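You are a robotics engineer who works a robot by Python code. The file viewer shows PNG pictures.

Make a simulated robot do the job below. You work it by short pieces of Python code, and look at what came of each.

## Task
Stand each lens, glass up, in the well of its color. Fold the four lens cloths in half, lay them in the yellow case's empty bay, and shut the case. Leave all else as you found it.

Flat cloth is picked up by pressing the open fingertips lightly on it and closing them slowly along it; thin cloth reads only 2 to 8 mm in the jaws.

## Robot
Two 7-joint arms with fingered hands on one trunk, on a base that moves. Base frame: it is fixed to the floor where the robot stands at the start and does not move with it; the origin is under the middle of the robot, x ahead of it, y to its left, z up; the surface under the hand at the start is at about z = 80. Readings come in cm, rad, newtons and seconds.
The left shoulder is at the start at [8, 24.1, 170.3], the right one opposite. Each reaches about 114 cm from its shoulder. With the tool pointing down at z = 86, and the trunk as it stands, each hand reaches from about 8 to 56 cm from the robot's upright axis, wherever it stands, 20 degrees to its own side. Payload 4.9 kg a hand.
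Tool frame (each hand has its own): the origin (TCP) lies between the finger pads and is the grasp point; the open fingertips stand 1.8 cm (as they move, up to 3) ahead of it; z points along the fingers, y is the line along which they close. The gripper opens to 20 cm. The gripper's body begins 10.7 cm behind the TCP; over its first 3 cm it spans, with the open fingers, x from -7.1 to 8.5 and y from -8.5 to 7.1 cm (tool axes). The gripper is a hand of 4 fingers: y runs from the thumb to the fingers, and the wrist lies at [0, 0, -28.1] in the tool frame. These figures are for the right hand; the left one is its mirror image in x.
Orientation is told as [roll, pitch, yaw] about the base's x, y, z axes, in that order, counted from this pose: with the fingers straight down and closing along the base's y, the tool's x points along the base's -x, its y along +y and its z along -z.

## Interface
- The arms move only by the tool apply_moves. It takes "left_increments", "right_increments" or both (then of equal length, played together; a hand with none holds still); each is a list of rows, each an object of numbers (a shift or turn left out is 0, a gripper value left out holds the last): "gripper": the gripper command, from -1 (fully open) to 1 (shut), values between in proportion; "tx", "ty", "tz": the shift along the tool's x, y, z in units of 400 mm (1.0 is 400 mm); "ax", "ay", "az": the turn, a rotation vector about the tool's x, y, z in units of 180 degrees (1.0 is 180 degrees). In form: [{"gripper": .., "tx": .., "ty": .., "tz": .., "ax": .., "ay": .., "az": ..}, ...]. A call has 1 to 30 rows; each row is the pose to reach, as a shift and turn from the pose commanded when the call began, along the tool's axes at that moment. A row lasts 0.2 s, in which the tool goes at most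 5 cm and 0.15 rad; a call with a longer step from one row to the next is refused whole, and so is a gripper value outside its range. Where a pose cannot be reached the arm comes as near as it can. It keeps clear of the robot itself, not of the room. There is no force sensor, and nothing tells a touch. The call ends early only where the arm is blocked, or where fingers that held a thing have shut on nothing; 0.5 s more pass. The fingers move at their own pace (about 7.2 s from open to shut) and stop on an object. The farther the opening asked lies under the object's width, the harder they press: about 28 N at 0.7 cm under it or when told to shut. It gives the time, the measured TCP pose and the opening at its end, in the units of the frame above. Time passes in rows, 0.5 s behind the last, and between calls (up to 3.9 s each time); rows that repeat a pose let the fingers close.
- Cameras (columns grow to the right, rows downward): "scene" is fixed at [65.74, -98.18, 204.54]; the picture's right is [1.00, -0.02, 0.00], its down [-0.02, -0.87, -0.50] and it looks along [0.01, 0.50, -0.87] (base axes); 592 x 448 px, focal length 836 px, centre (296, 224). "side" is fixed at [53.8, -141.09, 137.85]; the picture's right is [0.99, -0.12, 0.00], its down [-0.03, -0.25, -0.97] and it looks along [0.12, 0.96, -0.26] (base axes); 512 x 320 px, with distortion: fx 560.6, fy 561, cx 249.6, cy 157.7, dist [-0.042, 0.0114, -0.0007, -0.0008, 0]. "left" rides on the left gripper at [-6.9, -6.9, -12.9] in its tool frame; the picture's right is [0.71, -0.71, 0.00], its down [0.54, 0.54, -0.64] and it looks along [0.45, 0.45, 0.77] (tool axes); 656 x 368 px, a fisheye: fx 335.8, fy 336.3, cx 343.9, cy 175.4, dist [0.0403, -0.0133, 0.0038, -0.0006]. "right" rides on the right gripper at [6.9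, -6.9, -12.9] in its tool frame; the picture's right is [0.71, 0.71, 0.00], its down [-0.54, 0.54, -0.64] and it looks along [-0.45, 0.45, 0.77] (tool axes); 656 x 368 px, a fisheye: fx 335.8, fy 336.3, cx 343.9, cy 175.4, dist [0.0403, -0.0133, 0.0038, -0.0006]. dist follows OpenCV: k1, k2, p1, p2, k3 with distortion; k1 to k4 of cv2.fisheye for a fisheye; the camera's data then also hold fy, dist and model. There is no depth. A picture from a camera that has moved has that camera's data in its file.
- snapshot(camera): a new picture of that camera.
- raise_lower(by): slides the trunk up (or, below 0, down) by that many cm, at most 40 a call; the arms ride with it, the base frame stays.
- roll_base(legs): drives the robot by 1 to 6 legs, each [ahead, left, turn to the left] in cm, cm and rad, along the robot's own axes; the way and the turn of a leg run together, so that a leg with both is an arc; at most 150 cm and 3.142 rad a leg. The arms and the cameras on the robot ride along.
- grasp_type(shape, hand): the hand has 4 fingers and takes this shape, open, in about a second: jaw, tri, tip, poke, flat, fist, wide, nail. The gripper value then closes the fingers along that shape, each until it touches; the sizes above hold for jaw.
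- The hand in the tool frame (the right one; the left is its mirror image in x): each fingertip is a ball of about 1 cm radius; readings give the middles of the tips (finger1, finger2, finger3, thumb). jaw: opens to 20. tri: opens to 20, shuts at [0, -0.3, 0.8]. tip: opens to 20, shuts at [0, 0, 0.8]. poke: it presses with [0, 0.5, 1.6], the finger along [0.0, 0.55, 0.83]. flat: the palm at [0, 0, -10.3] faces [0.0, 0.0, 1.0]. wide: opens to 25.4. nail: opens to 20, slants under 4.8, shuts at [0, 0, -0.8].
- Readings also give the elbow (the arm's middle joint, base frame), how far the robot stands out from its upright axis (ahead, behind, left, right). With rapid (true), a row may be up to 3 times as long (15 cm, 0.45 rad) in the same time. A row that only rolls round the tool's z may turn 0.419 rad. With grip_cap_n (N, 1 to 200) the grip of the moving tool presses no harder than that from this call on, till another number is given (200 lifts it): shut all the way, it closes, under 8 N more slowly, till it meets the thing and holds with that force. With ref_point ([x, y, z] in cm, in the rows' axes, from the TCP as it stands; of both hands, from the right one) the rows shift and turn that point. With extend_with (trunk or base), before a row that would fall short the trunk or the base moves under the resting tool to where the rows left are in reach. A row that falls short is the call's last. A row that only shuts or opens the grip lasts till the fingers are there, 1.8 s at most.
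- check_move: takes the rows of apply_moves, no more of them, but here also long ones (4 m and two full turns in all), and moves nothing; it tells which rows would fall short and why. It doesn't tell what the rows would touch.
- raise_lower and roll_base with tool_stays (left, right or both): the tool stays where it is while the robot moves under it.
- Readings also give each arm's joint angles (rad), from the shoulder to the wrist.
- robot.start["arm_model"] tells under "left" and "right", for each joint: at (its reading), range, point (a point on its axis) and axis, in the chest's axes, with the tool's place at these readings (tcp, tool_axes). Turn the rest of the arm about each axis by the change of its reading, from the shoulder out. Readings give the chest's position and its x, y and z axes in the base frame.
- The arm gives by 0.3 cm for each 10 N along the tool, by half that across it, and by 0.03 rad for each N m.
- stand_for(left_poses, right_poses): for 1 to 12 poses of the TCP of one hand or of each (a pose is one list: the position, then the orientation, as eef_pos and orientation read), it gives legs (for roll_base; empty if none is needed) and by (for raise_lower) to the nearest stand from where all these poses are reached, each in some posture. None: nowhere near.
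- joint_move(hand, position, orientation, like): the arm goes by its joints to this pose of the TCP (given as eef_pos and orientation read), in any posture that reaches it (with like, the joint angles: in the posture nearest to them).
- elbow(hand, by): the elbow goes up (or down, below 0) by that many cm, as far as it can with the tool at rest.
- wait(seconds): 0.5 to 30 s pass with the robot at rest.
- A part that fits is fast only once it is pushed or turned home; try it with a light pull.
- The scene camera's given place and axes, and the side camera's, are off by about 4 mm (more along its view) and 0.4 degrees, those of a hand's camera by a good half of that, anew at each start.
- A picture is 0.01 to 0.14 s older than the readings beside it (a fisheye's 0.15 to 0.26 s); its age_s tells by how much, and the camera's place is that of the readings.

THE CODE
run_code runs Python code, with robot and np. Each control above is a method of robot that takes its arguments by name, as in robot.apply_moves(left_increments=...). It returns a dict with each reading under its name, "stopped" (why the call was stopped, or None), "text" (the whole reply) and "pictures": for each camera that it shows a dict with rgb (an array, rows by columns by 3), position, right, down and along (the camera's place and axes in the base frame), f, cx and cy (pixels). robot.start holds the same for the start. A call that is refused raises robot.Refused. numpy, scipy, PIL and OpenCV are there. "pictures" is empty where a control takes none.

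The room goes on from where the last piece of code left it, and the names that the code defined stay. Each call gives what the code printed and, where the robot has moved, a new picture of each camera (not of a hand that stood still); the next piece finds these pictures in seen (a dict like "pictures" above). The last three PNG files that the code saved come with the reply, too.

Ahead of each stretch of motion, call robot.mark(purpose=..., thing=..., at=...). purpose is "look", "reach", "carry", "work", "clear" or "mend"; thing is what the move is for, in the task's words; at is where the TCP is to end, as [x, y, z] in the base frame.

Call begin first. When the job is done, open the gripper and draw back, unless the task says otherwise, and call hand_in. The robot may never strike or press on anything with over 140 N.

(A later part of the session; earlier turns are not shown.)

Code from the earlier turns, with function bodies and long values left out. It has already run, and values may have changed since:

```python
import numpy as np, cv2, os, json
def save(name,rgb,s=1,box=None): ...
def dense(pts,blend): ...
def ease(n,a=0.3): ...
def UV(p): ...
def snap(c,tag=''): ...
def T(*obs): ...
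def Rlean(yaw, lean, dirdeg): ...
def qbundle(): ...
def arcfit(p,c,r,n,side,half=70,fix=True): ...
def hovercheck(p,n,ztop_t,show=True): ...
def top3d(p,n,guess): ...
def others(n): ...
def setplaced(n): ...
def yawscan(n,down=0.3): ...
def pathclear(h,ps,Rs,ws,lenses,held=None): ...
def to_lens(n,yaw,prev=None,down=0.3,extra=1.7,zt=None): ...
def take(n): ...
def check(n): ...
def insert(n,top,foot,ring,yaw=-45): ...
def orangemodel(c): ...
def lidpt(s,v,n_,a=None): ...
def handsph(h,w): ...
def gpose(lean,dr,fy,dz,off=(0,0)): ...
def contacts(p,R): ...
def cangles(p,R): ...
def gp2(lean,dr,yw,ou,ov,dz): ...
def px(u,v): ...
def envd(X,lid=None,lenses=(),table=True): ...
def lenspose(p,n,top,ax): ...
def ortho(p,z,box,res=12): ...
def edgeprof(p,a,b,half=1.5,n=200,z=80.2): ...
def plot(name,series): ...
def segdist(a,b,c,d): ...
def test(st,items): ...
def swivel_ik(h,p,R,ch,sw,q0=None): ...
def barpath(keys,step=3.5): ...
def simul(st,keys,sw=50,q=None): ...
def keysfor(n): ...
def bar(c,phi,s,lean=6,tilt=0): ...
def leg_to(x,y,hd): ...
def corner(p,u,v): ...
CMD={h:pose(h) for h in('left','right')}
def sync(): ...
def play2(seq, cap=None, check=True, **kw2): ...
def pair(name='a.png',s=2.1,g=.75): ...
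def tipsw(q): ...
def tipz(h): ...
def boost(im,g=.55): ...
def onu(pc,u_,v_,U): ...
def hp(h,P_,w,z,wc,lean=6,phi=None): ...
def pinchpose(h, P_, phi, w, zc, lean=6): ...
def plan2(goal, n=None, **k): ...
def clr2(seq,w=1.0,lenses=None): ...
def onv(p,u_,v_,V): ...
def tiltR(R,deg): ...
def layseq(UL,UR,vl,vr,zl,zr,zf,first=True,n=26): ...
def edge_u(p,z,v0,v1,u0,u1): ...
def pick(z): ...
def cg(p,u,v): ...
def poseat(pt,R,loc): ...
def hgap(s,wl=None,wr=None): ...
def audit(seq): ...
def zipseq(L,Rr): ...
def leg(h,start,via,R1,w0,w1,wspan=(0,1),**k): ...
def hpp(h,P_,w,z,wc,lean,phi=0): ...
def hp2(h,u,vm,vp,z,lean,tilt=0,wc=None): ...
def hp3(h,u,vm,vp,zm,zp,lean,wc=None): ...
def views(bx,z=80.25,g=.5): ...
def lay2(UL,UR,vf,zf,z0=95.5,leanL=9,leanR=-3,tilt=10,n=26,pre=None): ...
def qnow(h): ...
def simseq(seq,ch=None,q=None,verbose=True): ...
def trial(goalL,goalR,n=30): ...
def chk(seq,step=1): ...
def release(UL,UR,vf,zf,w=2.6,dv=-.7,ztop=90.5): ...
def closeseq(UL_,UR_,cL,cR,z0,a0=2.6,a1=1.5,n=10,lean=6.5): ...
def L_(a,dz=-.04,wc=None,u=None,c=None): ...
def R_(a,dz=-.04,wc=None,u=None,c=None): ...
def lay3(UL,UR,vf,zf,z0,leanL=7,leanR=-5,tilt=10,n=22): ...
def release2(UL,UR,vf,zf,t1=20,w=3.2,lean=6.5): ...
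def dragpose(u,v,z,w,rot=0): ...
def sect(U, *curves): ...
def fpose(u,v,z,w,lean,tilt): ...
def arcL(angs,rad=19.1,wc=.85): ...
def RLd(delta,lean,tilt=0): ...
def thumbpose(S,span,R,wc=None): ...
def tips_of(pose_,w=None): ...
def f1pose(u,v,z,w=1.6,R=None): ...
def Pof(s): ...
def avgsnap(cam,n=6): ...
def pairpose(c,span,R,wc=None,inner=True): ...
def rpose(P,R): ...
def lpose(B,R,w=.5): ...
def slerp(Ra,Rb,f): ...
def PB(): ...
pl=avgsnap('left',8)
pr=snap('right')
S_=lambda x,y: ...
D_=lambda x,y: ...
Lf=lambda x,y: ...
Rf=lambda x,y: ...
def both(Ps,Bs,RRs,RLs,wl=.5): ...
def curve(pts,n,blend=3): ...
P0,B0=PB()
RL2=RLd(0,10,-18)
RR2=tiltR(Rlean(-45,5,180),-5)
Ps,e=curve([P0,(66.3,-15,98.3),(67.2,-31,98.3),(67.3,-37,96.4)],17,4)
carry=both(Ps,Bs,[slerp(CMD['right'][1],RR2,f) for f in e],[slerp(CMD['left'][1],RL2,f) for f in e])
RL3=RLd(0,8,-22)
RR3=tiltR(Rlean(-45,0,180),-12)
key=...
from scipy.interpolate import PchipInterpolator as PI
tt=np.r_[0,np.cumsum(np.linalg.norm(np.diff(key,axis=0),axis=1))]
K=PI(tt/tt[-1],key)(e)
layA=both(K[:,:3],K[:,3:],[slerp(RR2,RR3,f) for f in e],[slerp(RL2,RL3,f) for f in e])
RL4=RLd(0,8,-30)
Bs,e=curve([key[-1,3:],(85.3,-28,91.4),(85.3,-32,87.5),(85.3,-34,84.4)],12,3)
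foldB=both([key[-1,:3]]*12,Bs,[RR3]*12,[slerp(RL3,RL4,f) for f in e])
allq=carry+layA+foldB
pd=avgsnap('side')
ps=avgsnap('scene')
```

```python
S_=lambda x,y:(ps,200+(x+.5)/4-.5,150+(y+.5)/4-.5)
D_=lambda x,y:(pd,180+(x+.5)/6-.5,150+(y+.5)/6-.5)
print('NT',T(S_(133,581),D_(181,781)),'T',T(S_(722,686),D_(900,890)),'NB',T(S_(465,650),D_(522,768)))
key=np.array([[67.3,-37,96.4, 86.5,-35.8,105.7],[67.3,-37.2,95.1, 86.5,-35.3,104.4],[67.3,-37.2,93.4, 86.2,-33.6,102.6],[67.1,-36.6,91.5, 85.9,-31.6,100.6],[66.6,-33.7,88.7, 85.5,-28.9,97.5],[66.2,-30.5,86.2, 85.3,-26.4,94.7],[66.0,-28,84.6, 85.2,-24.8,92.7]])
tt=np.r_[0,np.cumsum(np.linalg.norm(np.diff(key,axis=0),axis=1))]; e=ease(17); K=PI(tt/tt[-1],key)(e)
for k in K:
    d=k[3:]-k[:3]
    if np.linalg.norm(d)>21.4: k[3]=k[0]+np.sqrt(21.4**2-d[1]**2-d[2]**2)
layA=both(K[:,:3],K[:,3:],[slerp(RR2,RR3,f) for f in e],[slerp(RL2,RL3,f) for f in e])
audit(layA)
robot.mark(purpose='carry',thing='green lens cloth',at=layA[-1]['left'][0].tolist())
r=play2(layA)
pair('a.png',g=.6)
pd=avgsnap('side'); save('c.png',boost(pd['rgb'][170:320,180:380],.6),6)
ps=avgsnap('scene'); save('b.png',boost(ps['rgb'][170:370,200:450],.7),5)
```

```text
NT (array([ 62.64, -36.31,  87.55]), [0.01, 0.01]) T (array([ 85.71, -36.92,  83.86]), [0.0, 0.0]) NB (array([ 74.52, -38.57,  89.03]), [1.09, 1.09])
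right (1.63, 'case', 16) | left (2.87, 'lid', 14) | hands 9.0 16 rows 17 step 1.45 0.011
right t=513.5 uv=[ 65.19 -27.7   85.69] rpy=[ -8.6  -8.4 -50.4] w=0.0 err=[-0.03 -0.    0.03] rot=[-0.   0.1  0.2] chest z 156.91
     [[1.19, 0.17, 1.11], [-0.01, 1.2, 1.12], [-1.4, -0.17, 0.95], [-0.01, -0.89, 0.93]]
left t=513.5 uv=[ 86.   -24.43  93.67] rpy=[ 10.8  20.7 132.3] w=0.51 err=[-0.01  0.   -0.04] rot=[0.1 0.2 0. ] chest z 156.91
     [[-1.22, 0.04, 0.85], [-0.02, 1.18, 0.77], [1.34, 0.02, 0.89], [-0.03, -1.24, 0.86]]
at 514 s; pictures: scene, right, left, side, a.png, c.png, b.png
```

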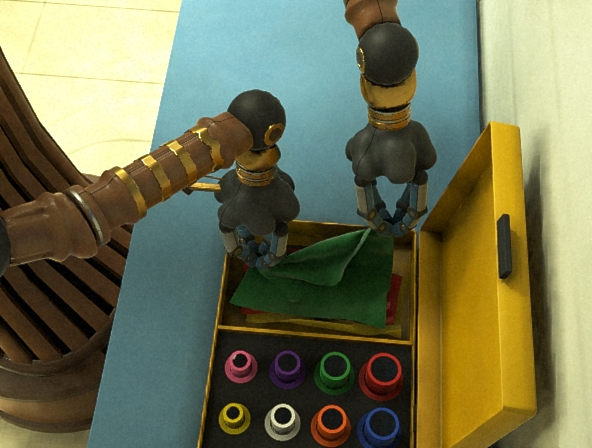

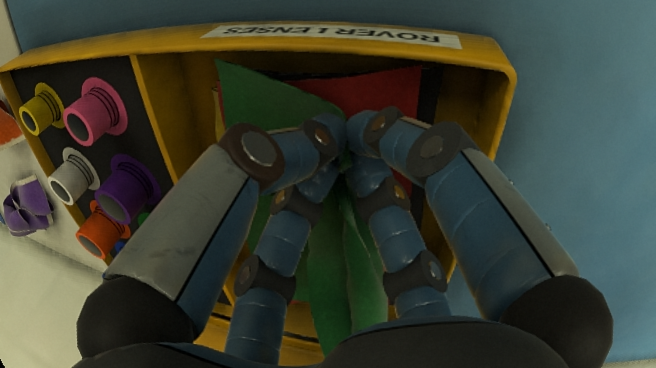

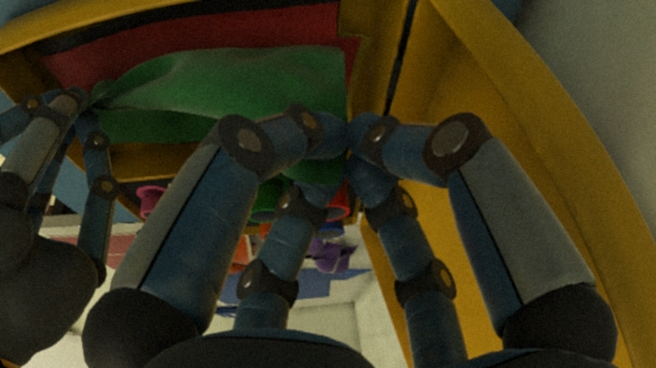

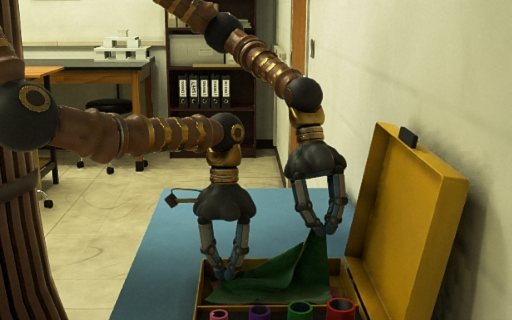

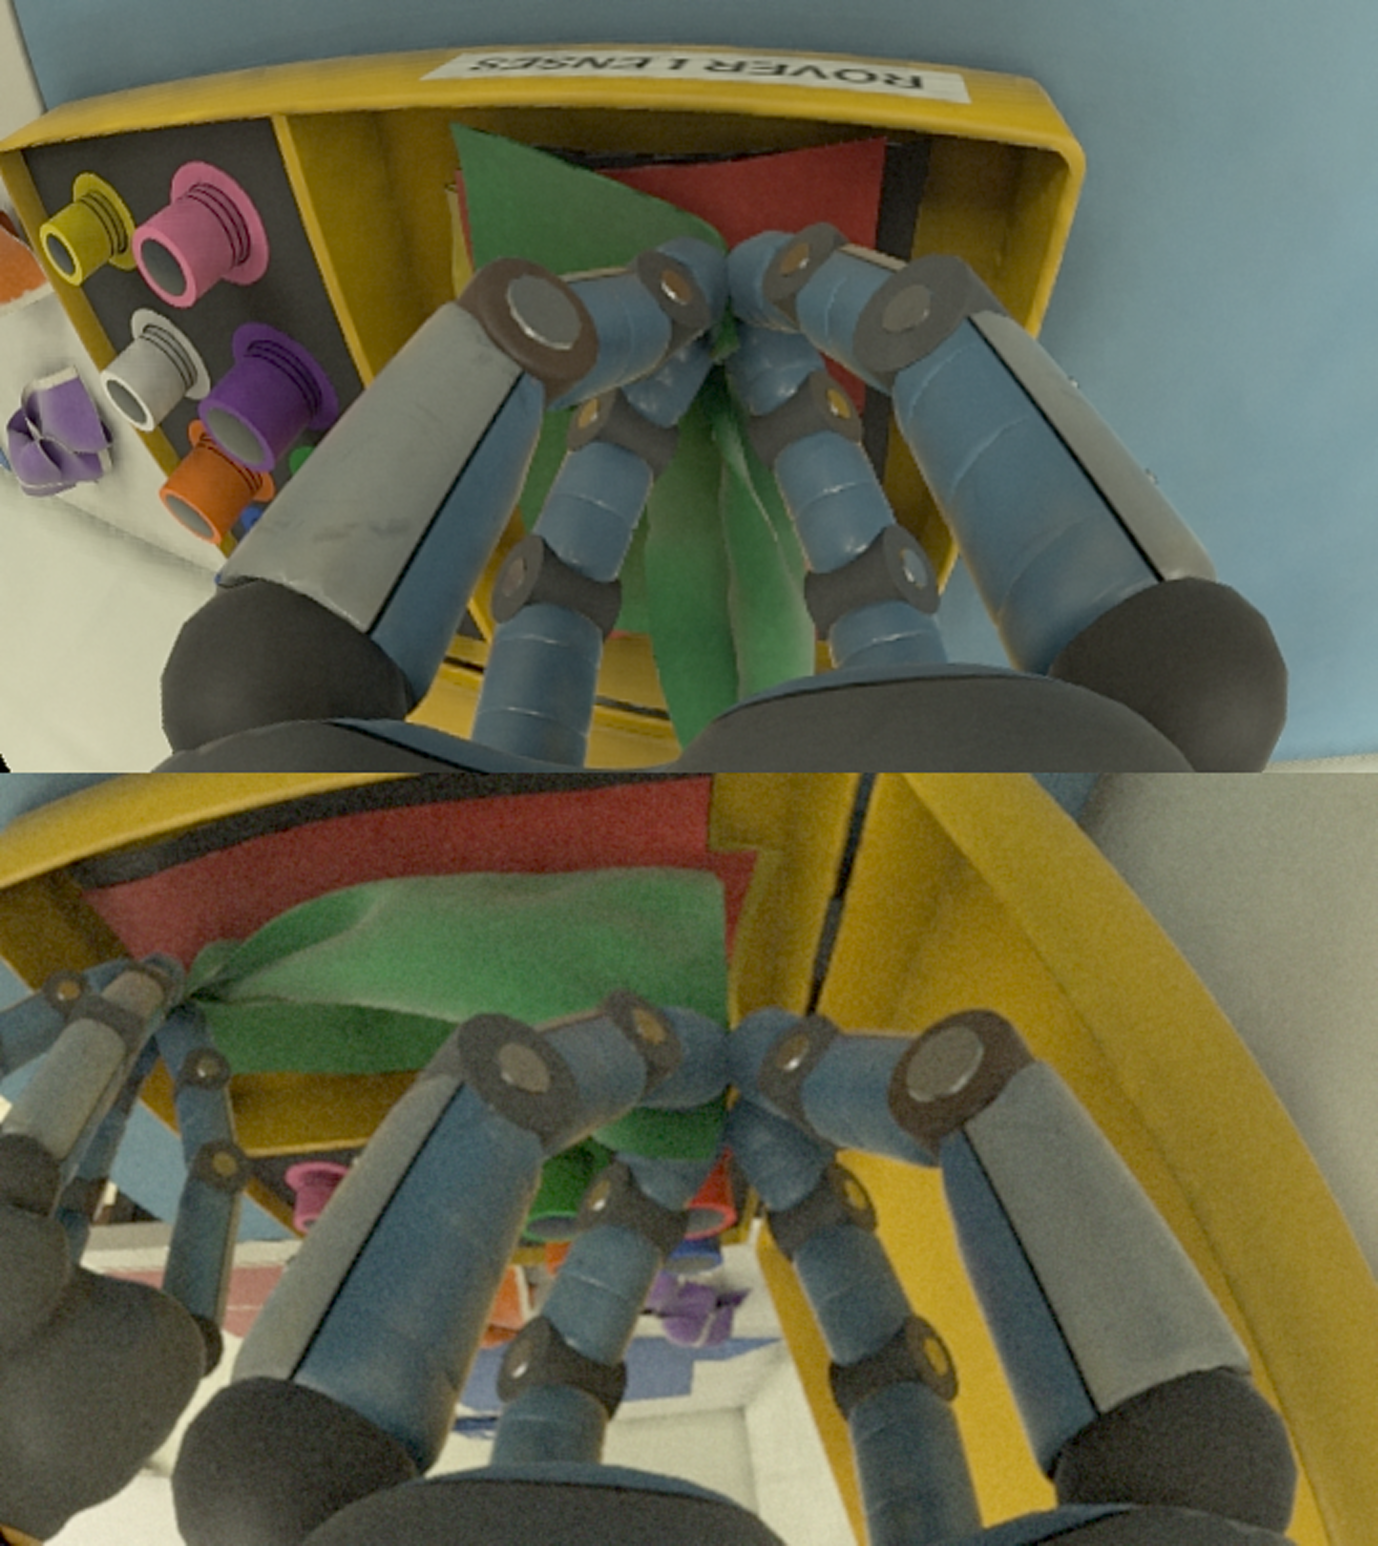

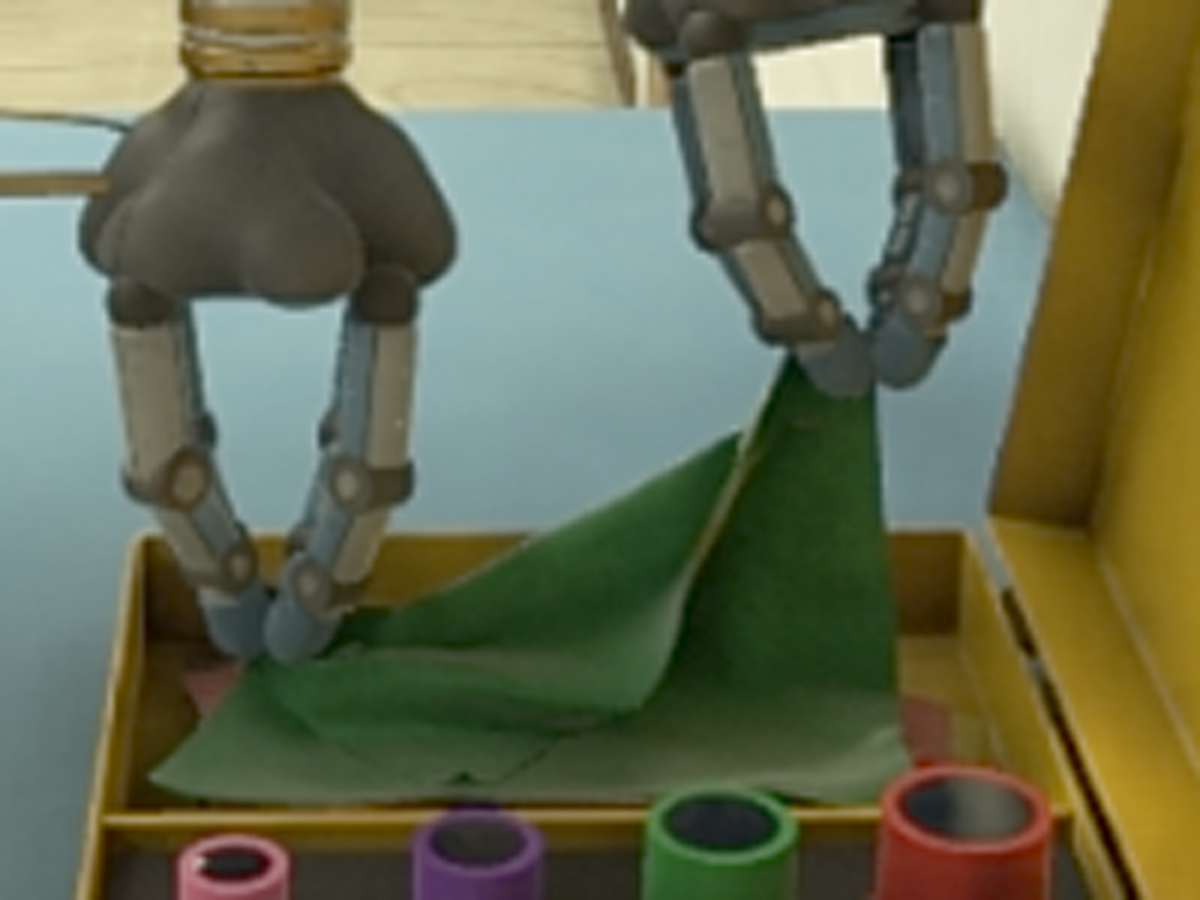

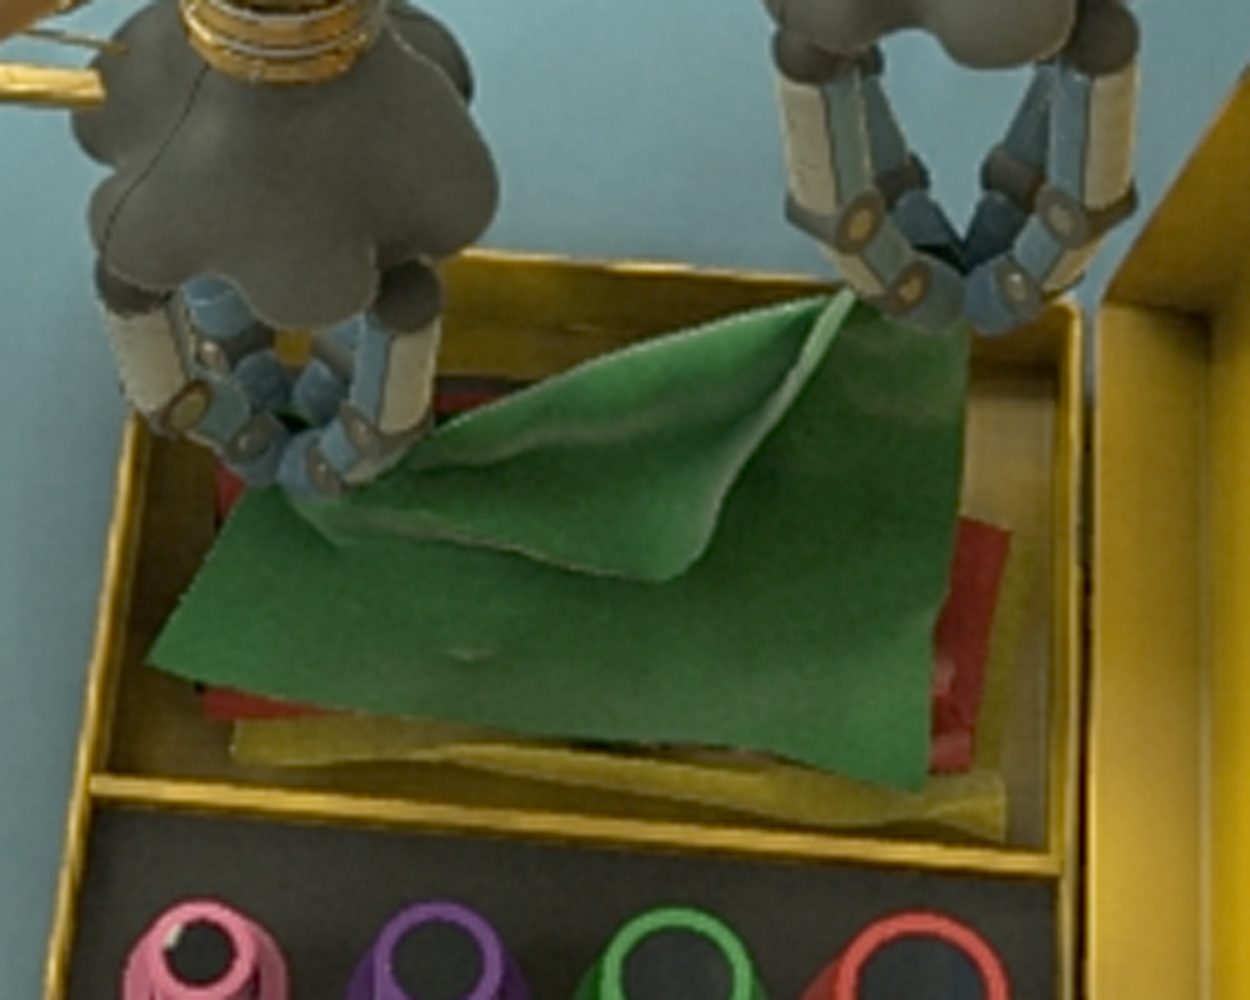

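```python
bx=(59,92,-42,-19)
save('a.png',boost(ortho(ps,82.7,bx,40),.6),1)
pr=avgsnap('right',6); save('b.png',boost(pr['rgb'],.55),6,(200,40,400,200))
save('c.png',boost(pd['rgb'],.55),14,(215,275,300,312))
RL4=RLd(0,13,4); RR4=tiltR(Rlean(-45,8,180),-14)
Bs,e=curve([key[-1,3:],(85.1,-28.3,91.5),(84.9,-32.3,87.8),(84.8,-34.2,84.7)],13,3)
foldB=both([key[-1,:3]]*13,Bs,[slerp(RR3,RR4,f) for f in e],[slerp(RL3,RL4,f) for f in e])
audit(foldB); simseq(foldB); print(chk(foldB,1)[:100])
```

```text
right (1.12, 'case', 12) | left (2.61, 'case', 12) | hands 7.9 8 rows 13 step 1.25 0.045
err {'right': np.float64(0.0), 'left': np.float64(0.0)} gap 14.1 lim {'right': np.float64(0.42), 'left': np.float64(0.7)}
   right [ 0.52  0.66 -1.76  1.56  0.38 -1.54  0.08] elbow [ 33. -50. 121.] shoulder [ 12. -33. 157.]
   left [-0.02  1.02 -1.68  0.73  0.98 -1.1  -1.05] elbow [ 62.  -4. 133.] shoulder [ 28.  13. 157.]
every row is in reach
left fingertips at the last pose, as now bent (base frame): [[80.7, -42.5, 84.
at 514 s; pictures: scene, side, a.png, b.png, c.png
```

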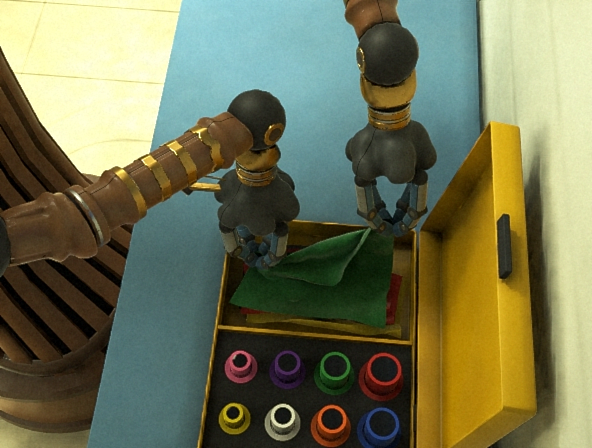

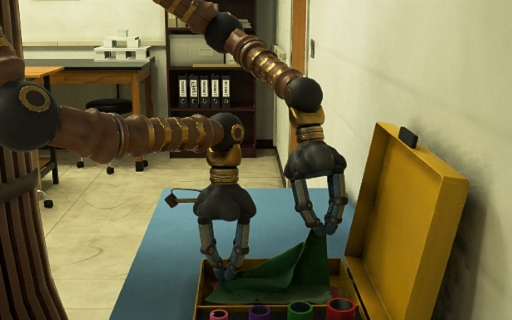

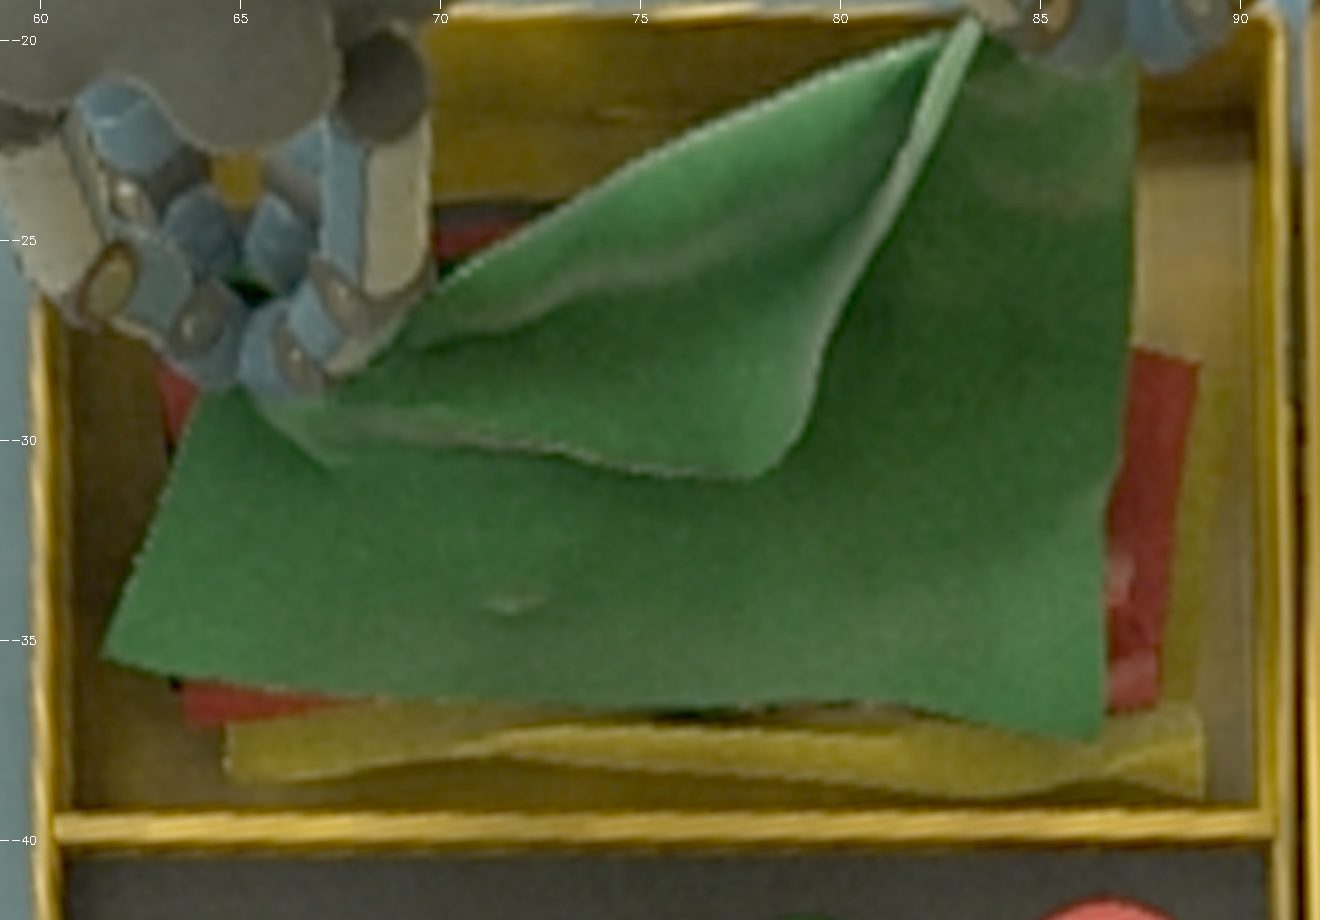

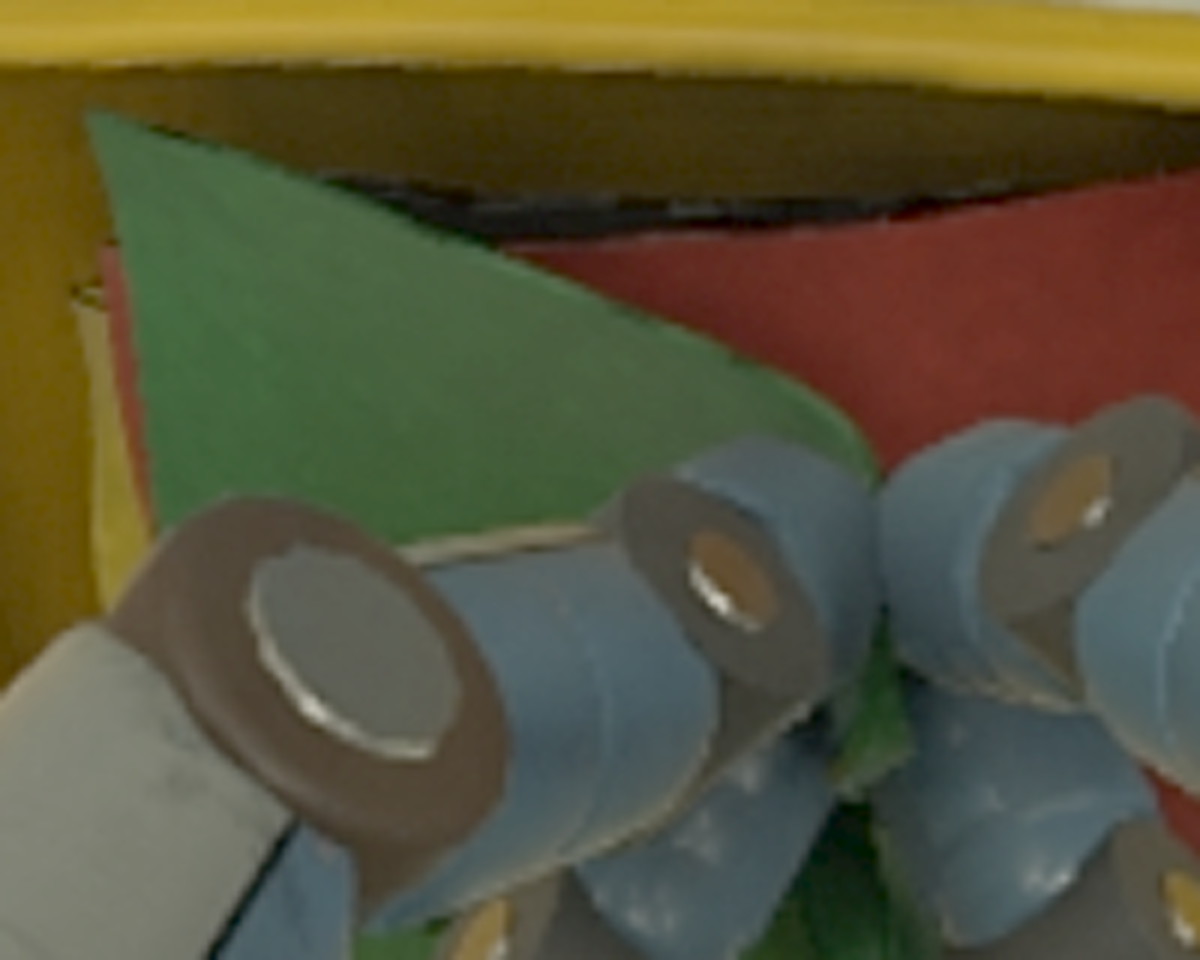

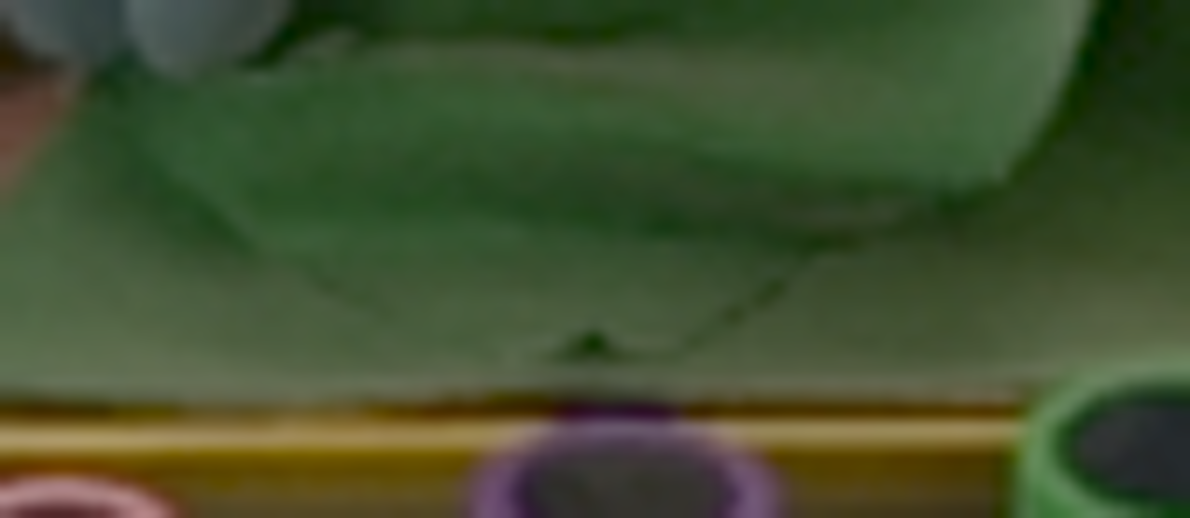

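```python
RL4=RLd(0,9,0); RR4=tiltR(Rlean(-45,0,180),-3)
n=16
Bs,e=curve([key[-1,3:],(85.3,-28.3,91.6),(85.4,-32.6,87.9),(85.5,-34.6,84.7)],n,3)
Pq,e2=curve([key[-1,:3],(66.6,-30.6,86.6),(67.7,-34.2,90.4)],10,2)
Ps=np.vstack([Pq,[Pq[-1]]*(n-10)]); e2=np.r_[e2,[1]*(n-10)]
foldB=both(Ps,Bs,[slerp(RR3,RR4,f) for f in e2],[slerp(RL3,RL4,f) for f in e])
audit(foldB); simseq(foldB); print(chk(foldB,1)[:60]); print(np.linalg.norm(Ps-Bs,axis=1).round(1))
```

```text
right (1.82, 'case', 0) | left (1.93, 'case', 15) | hands 5.4 12 rows 16 step 1.11 0.03
err {'right': np.float64(0.0), 'left': np.float64(0.0)} gap 11.6 lim {'right': np.float64(0.42), 'left': np.float64(0.65)}
   right [ 0.64  0.73 -1.61  1.59  0.68 -1.58 -0.15] elbow [ 32. -55. 123.] shoulder [ 12. -33. 157.]
   left [-0.    1.02 -1.64  0.68  1.08 -1.05 -1.16] elbow [ 62.  -4. 133.] shoulder [ 28.  13. 157.]
every row is in reach
left fingertips at the last pose, as n
[20.9 20.6 20.2 19.7 19.2 18.8 18.4 18.1 18.  18.  18.  18.1 18.3 18.5
 18.6 18.7]
at 514 s; pictures: scene, side
```

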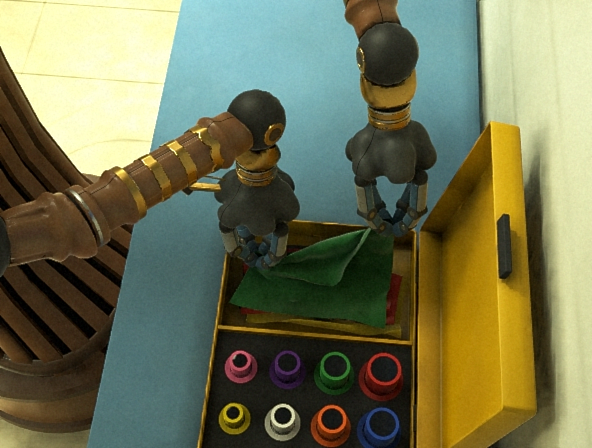

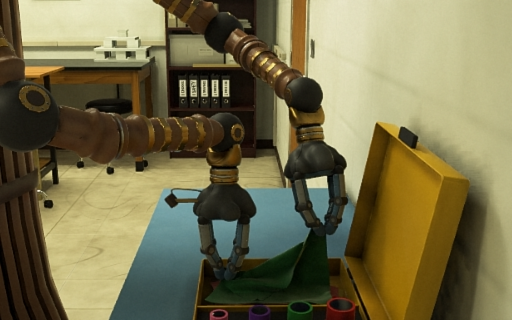

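```python
RL4=RLd(0,8,-7); RR4=tiltR(Rlean(-45,1,180),2)
foldB=both(Ps,Bs,[slerp(RR3,RR4,f) for f in e2],[slerp(RL3,RL4,f) for f in e])
audit(foldB); simseq(foldB)
robot.mark(purpose='work',thing='green lens cloth',at=foldB[-1]['left'][0].tolist())
r=play2(foldB)
pair('a.png',g=.6)
pd=avgsnap('side'); save('c.png',boost(pd['rgb'][220:320,190:360],.55),8)
ps=avgsnap('scene'); save('b.png',boost(ortho(ps,82.7,bx,40),.6),1)
```

```text
right (1.82, 'case', 0) | left (1.91, 'case', 15) | hands 6.5 8 rows 16 step 1.11 0.031
err {'right': np.float64(0.0), 'left': np.float64(0.0)} gap 15.7 lim {'right': np.float64(0.42), 'left': np.float64(0.77)}
   right [ 0.7   0.71 -1.61  1.6   0.73 -1.53 -0.2 ] elbow [ 30. -56. 123.] shoulder [ 12. -33. 157.]
   left [ 0.12  0.99 -1.64  0.81  1.07 -0.97 -1.16] elbow [ 64.   1. 132.] shoulder [ 28.  13. 157.]
right t=517.9 uv=[ 66.85 -34.17  91.45] rpy=[  2.2   0.5 -51.4] w=0.0 err=[-0.05 -0.   -0.04] rot=[-0.1 -0.2 -0.1] chest z 156.89
     [[1.19, 0.17, 1.11], [0.09, 1.22, 1.2], [-1.4, -0.17, 0.95], [-0.01, -1.0, 0.95]]
left t=517.9 uv=[ 86.32 -34.56  85.75] rpy=[ -0.8  10.3 129.2] w=0.49 err=[ 0.01 -0.05 -0.02] rot=[0.3 0.1 0.1] chest z 156.89
     [[-1.22, 0.04, 0.85], [-0.02, 1.18, 0.77], [1.34, 0.02, 0.89], [-0.03, -1.24, 0.86]]
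at 518 s; pictures: scene, right, left, side, a.png, c.png, b.png
```

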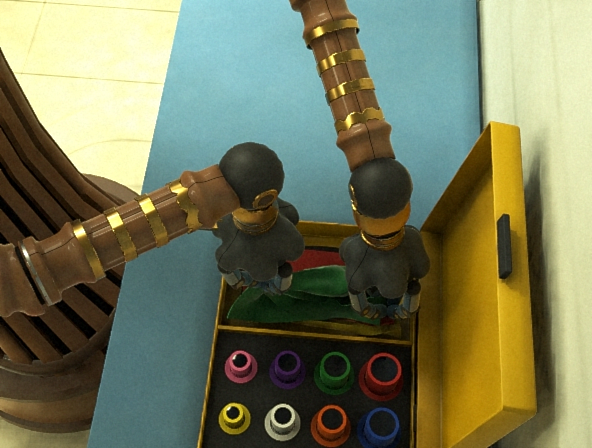

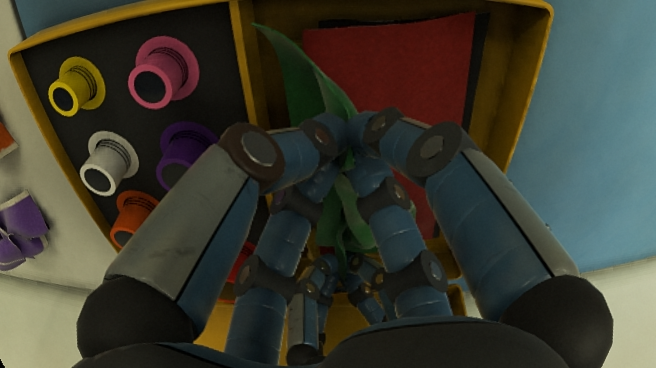

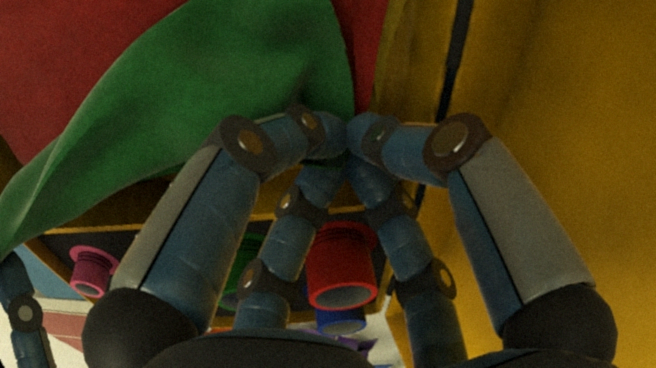

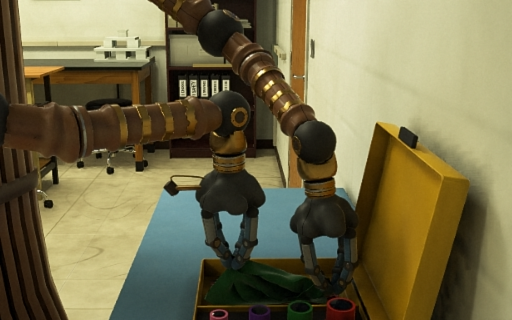

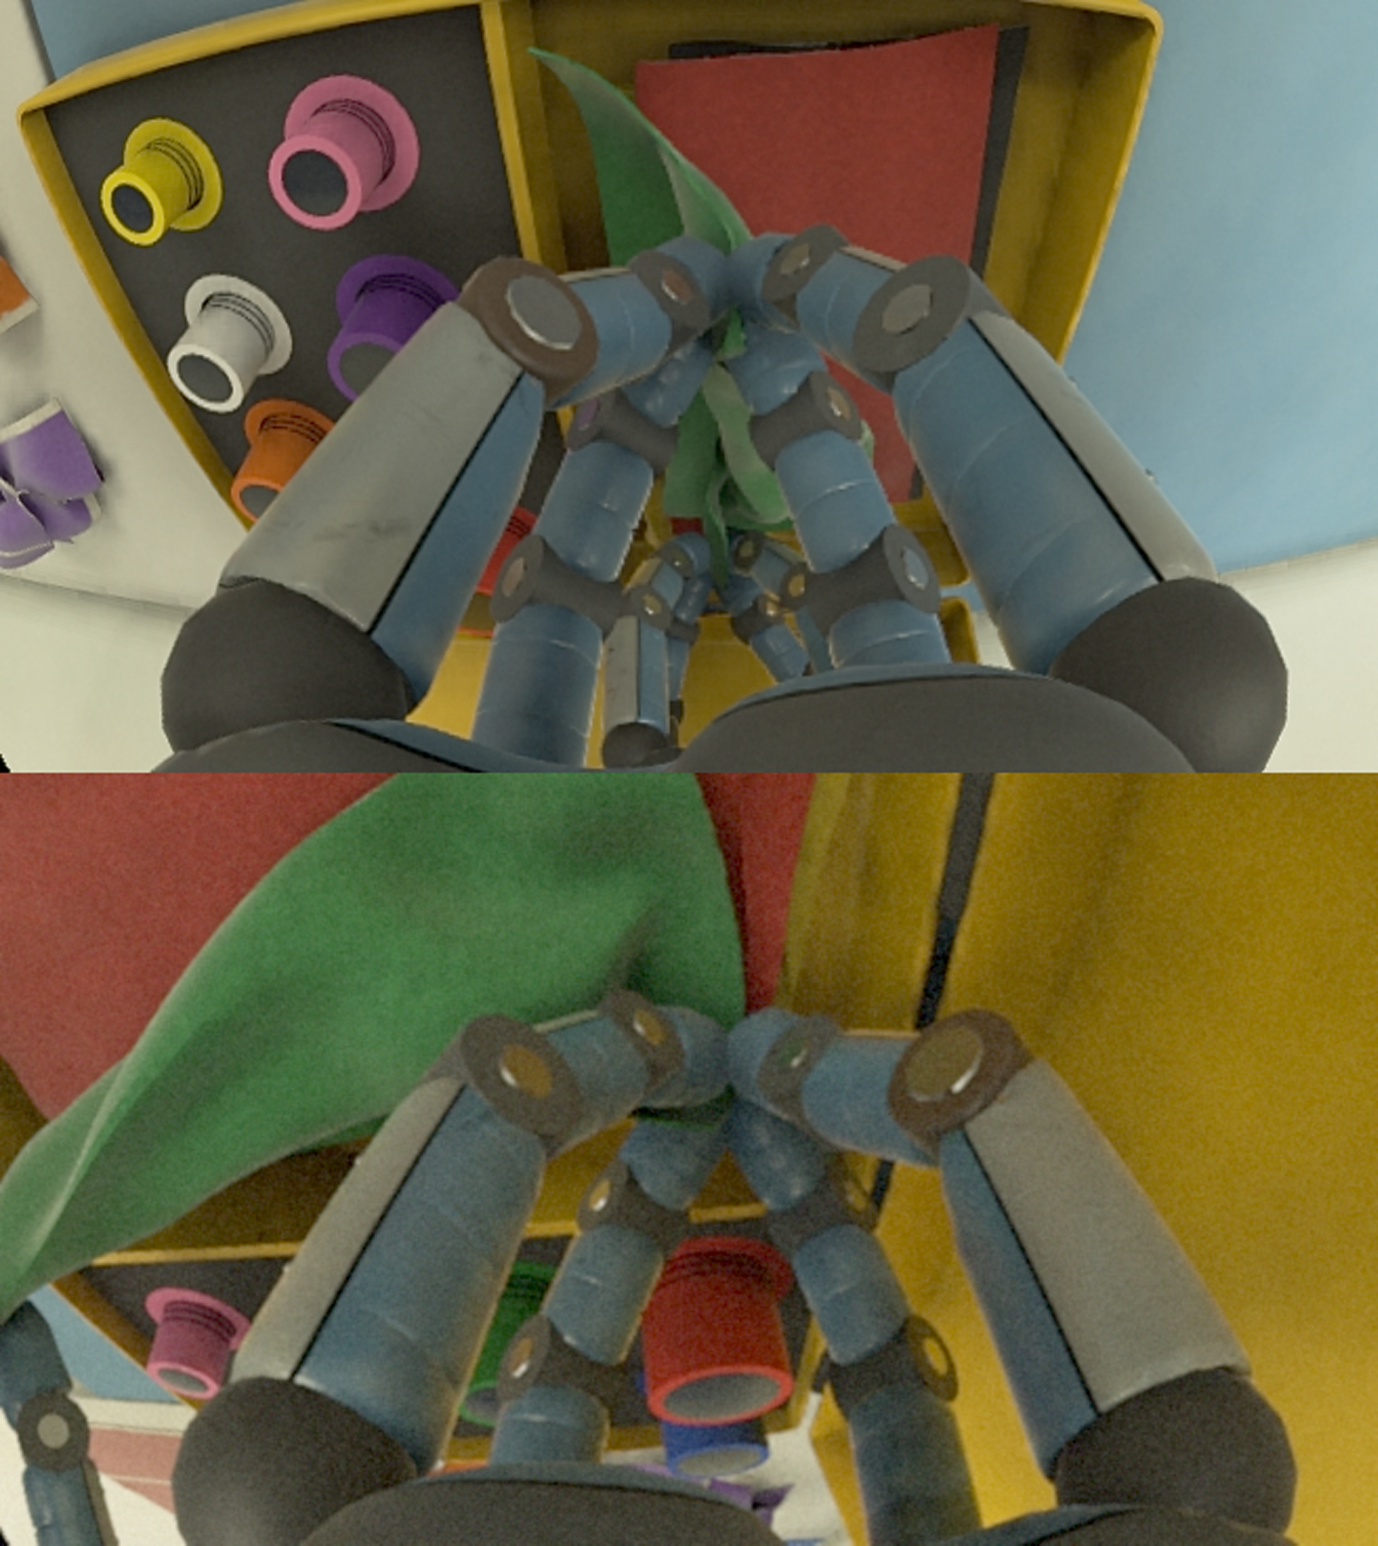

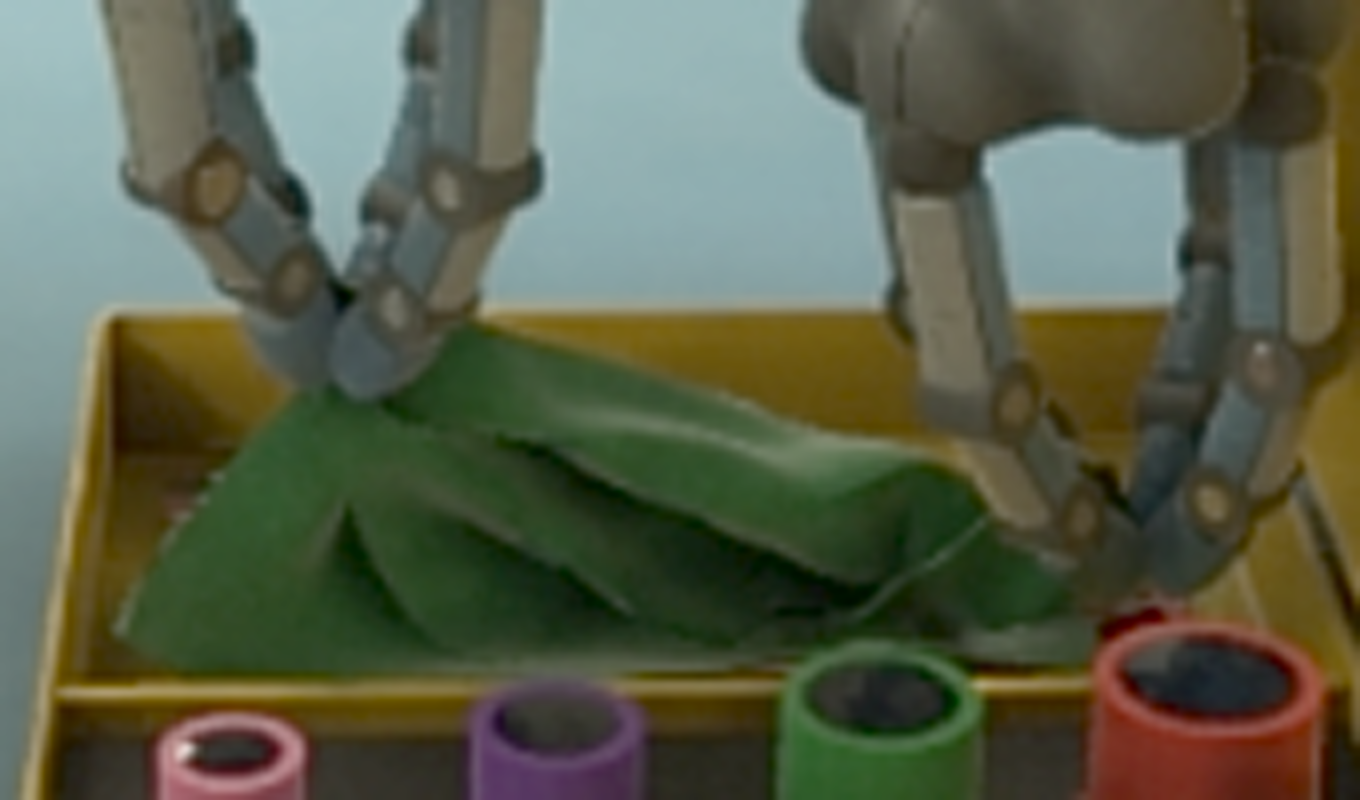

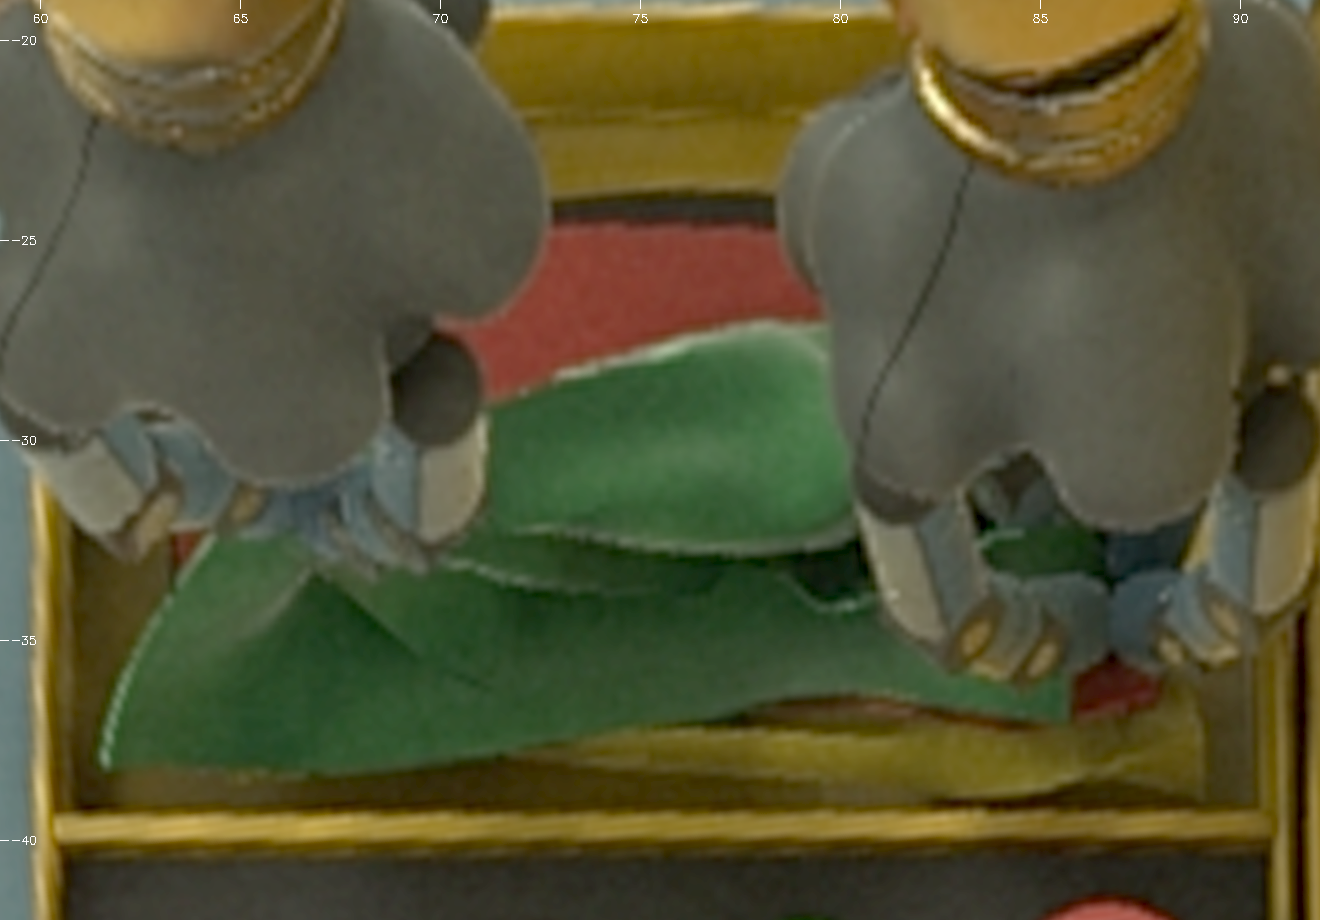

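```python
pd=avgsnap('side',16); ps=avgsnap('scene',16); pr=avgsnap('right',8)
def stretch(im,lo=1,hi=99.5):
    a=im.astype(float); l,h=np.percentile(a[...,1],[lo,hi]); return (255*np.clip((a-l)/(h-l),0,1)**.8).astype(np.uint8)
save('a.png',stretch(pd['rgb'][262:310,200:325]),11)
save('b.png',stretch(ps['rgb'][280:328,222:362]),10)
save('c.png',stretch(pr['rgb'][10:290,240:430]),4.5)
```

```text
at 518 s; pictures: a.png, b.png, c.png
```

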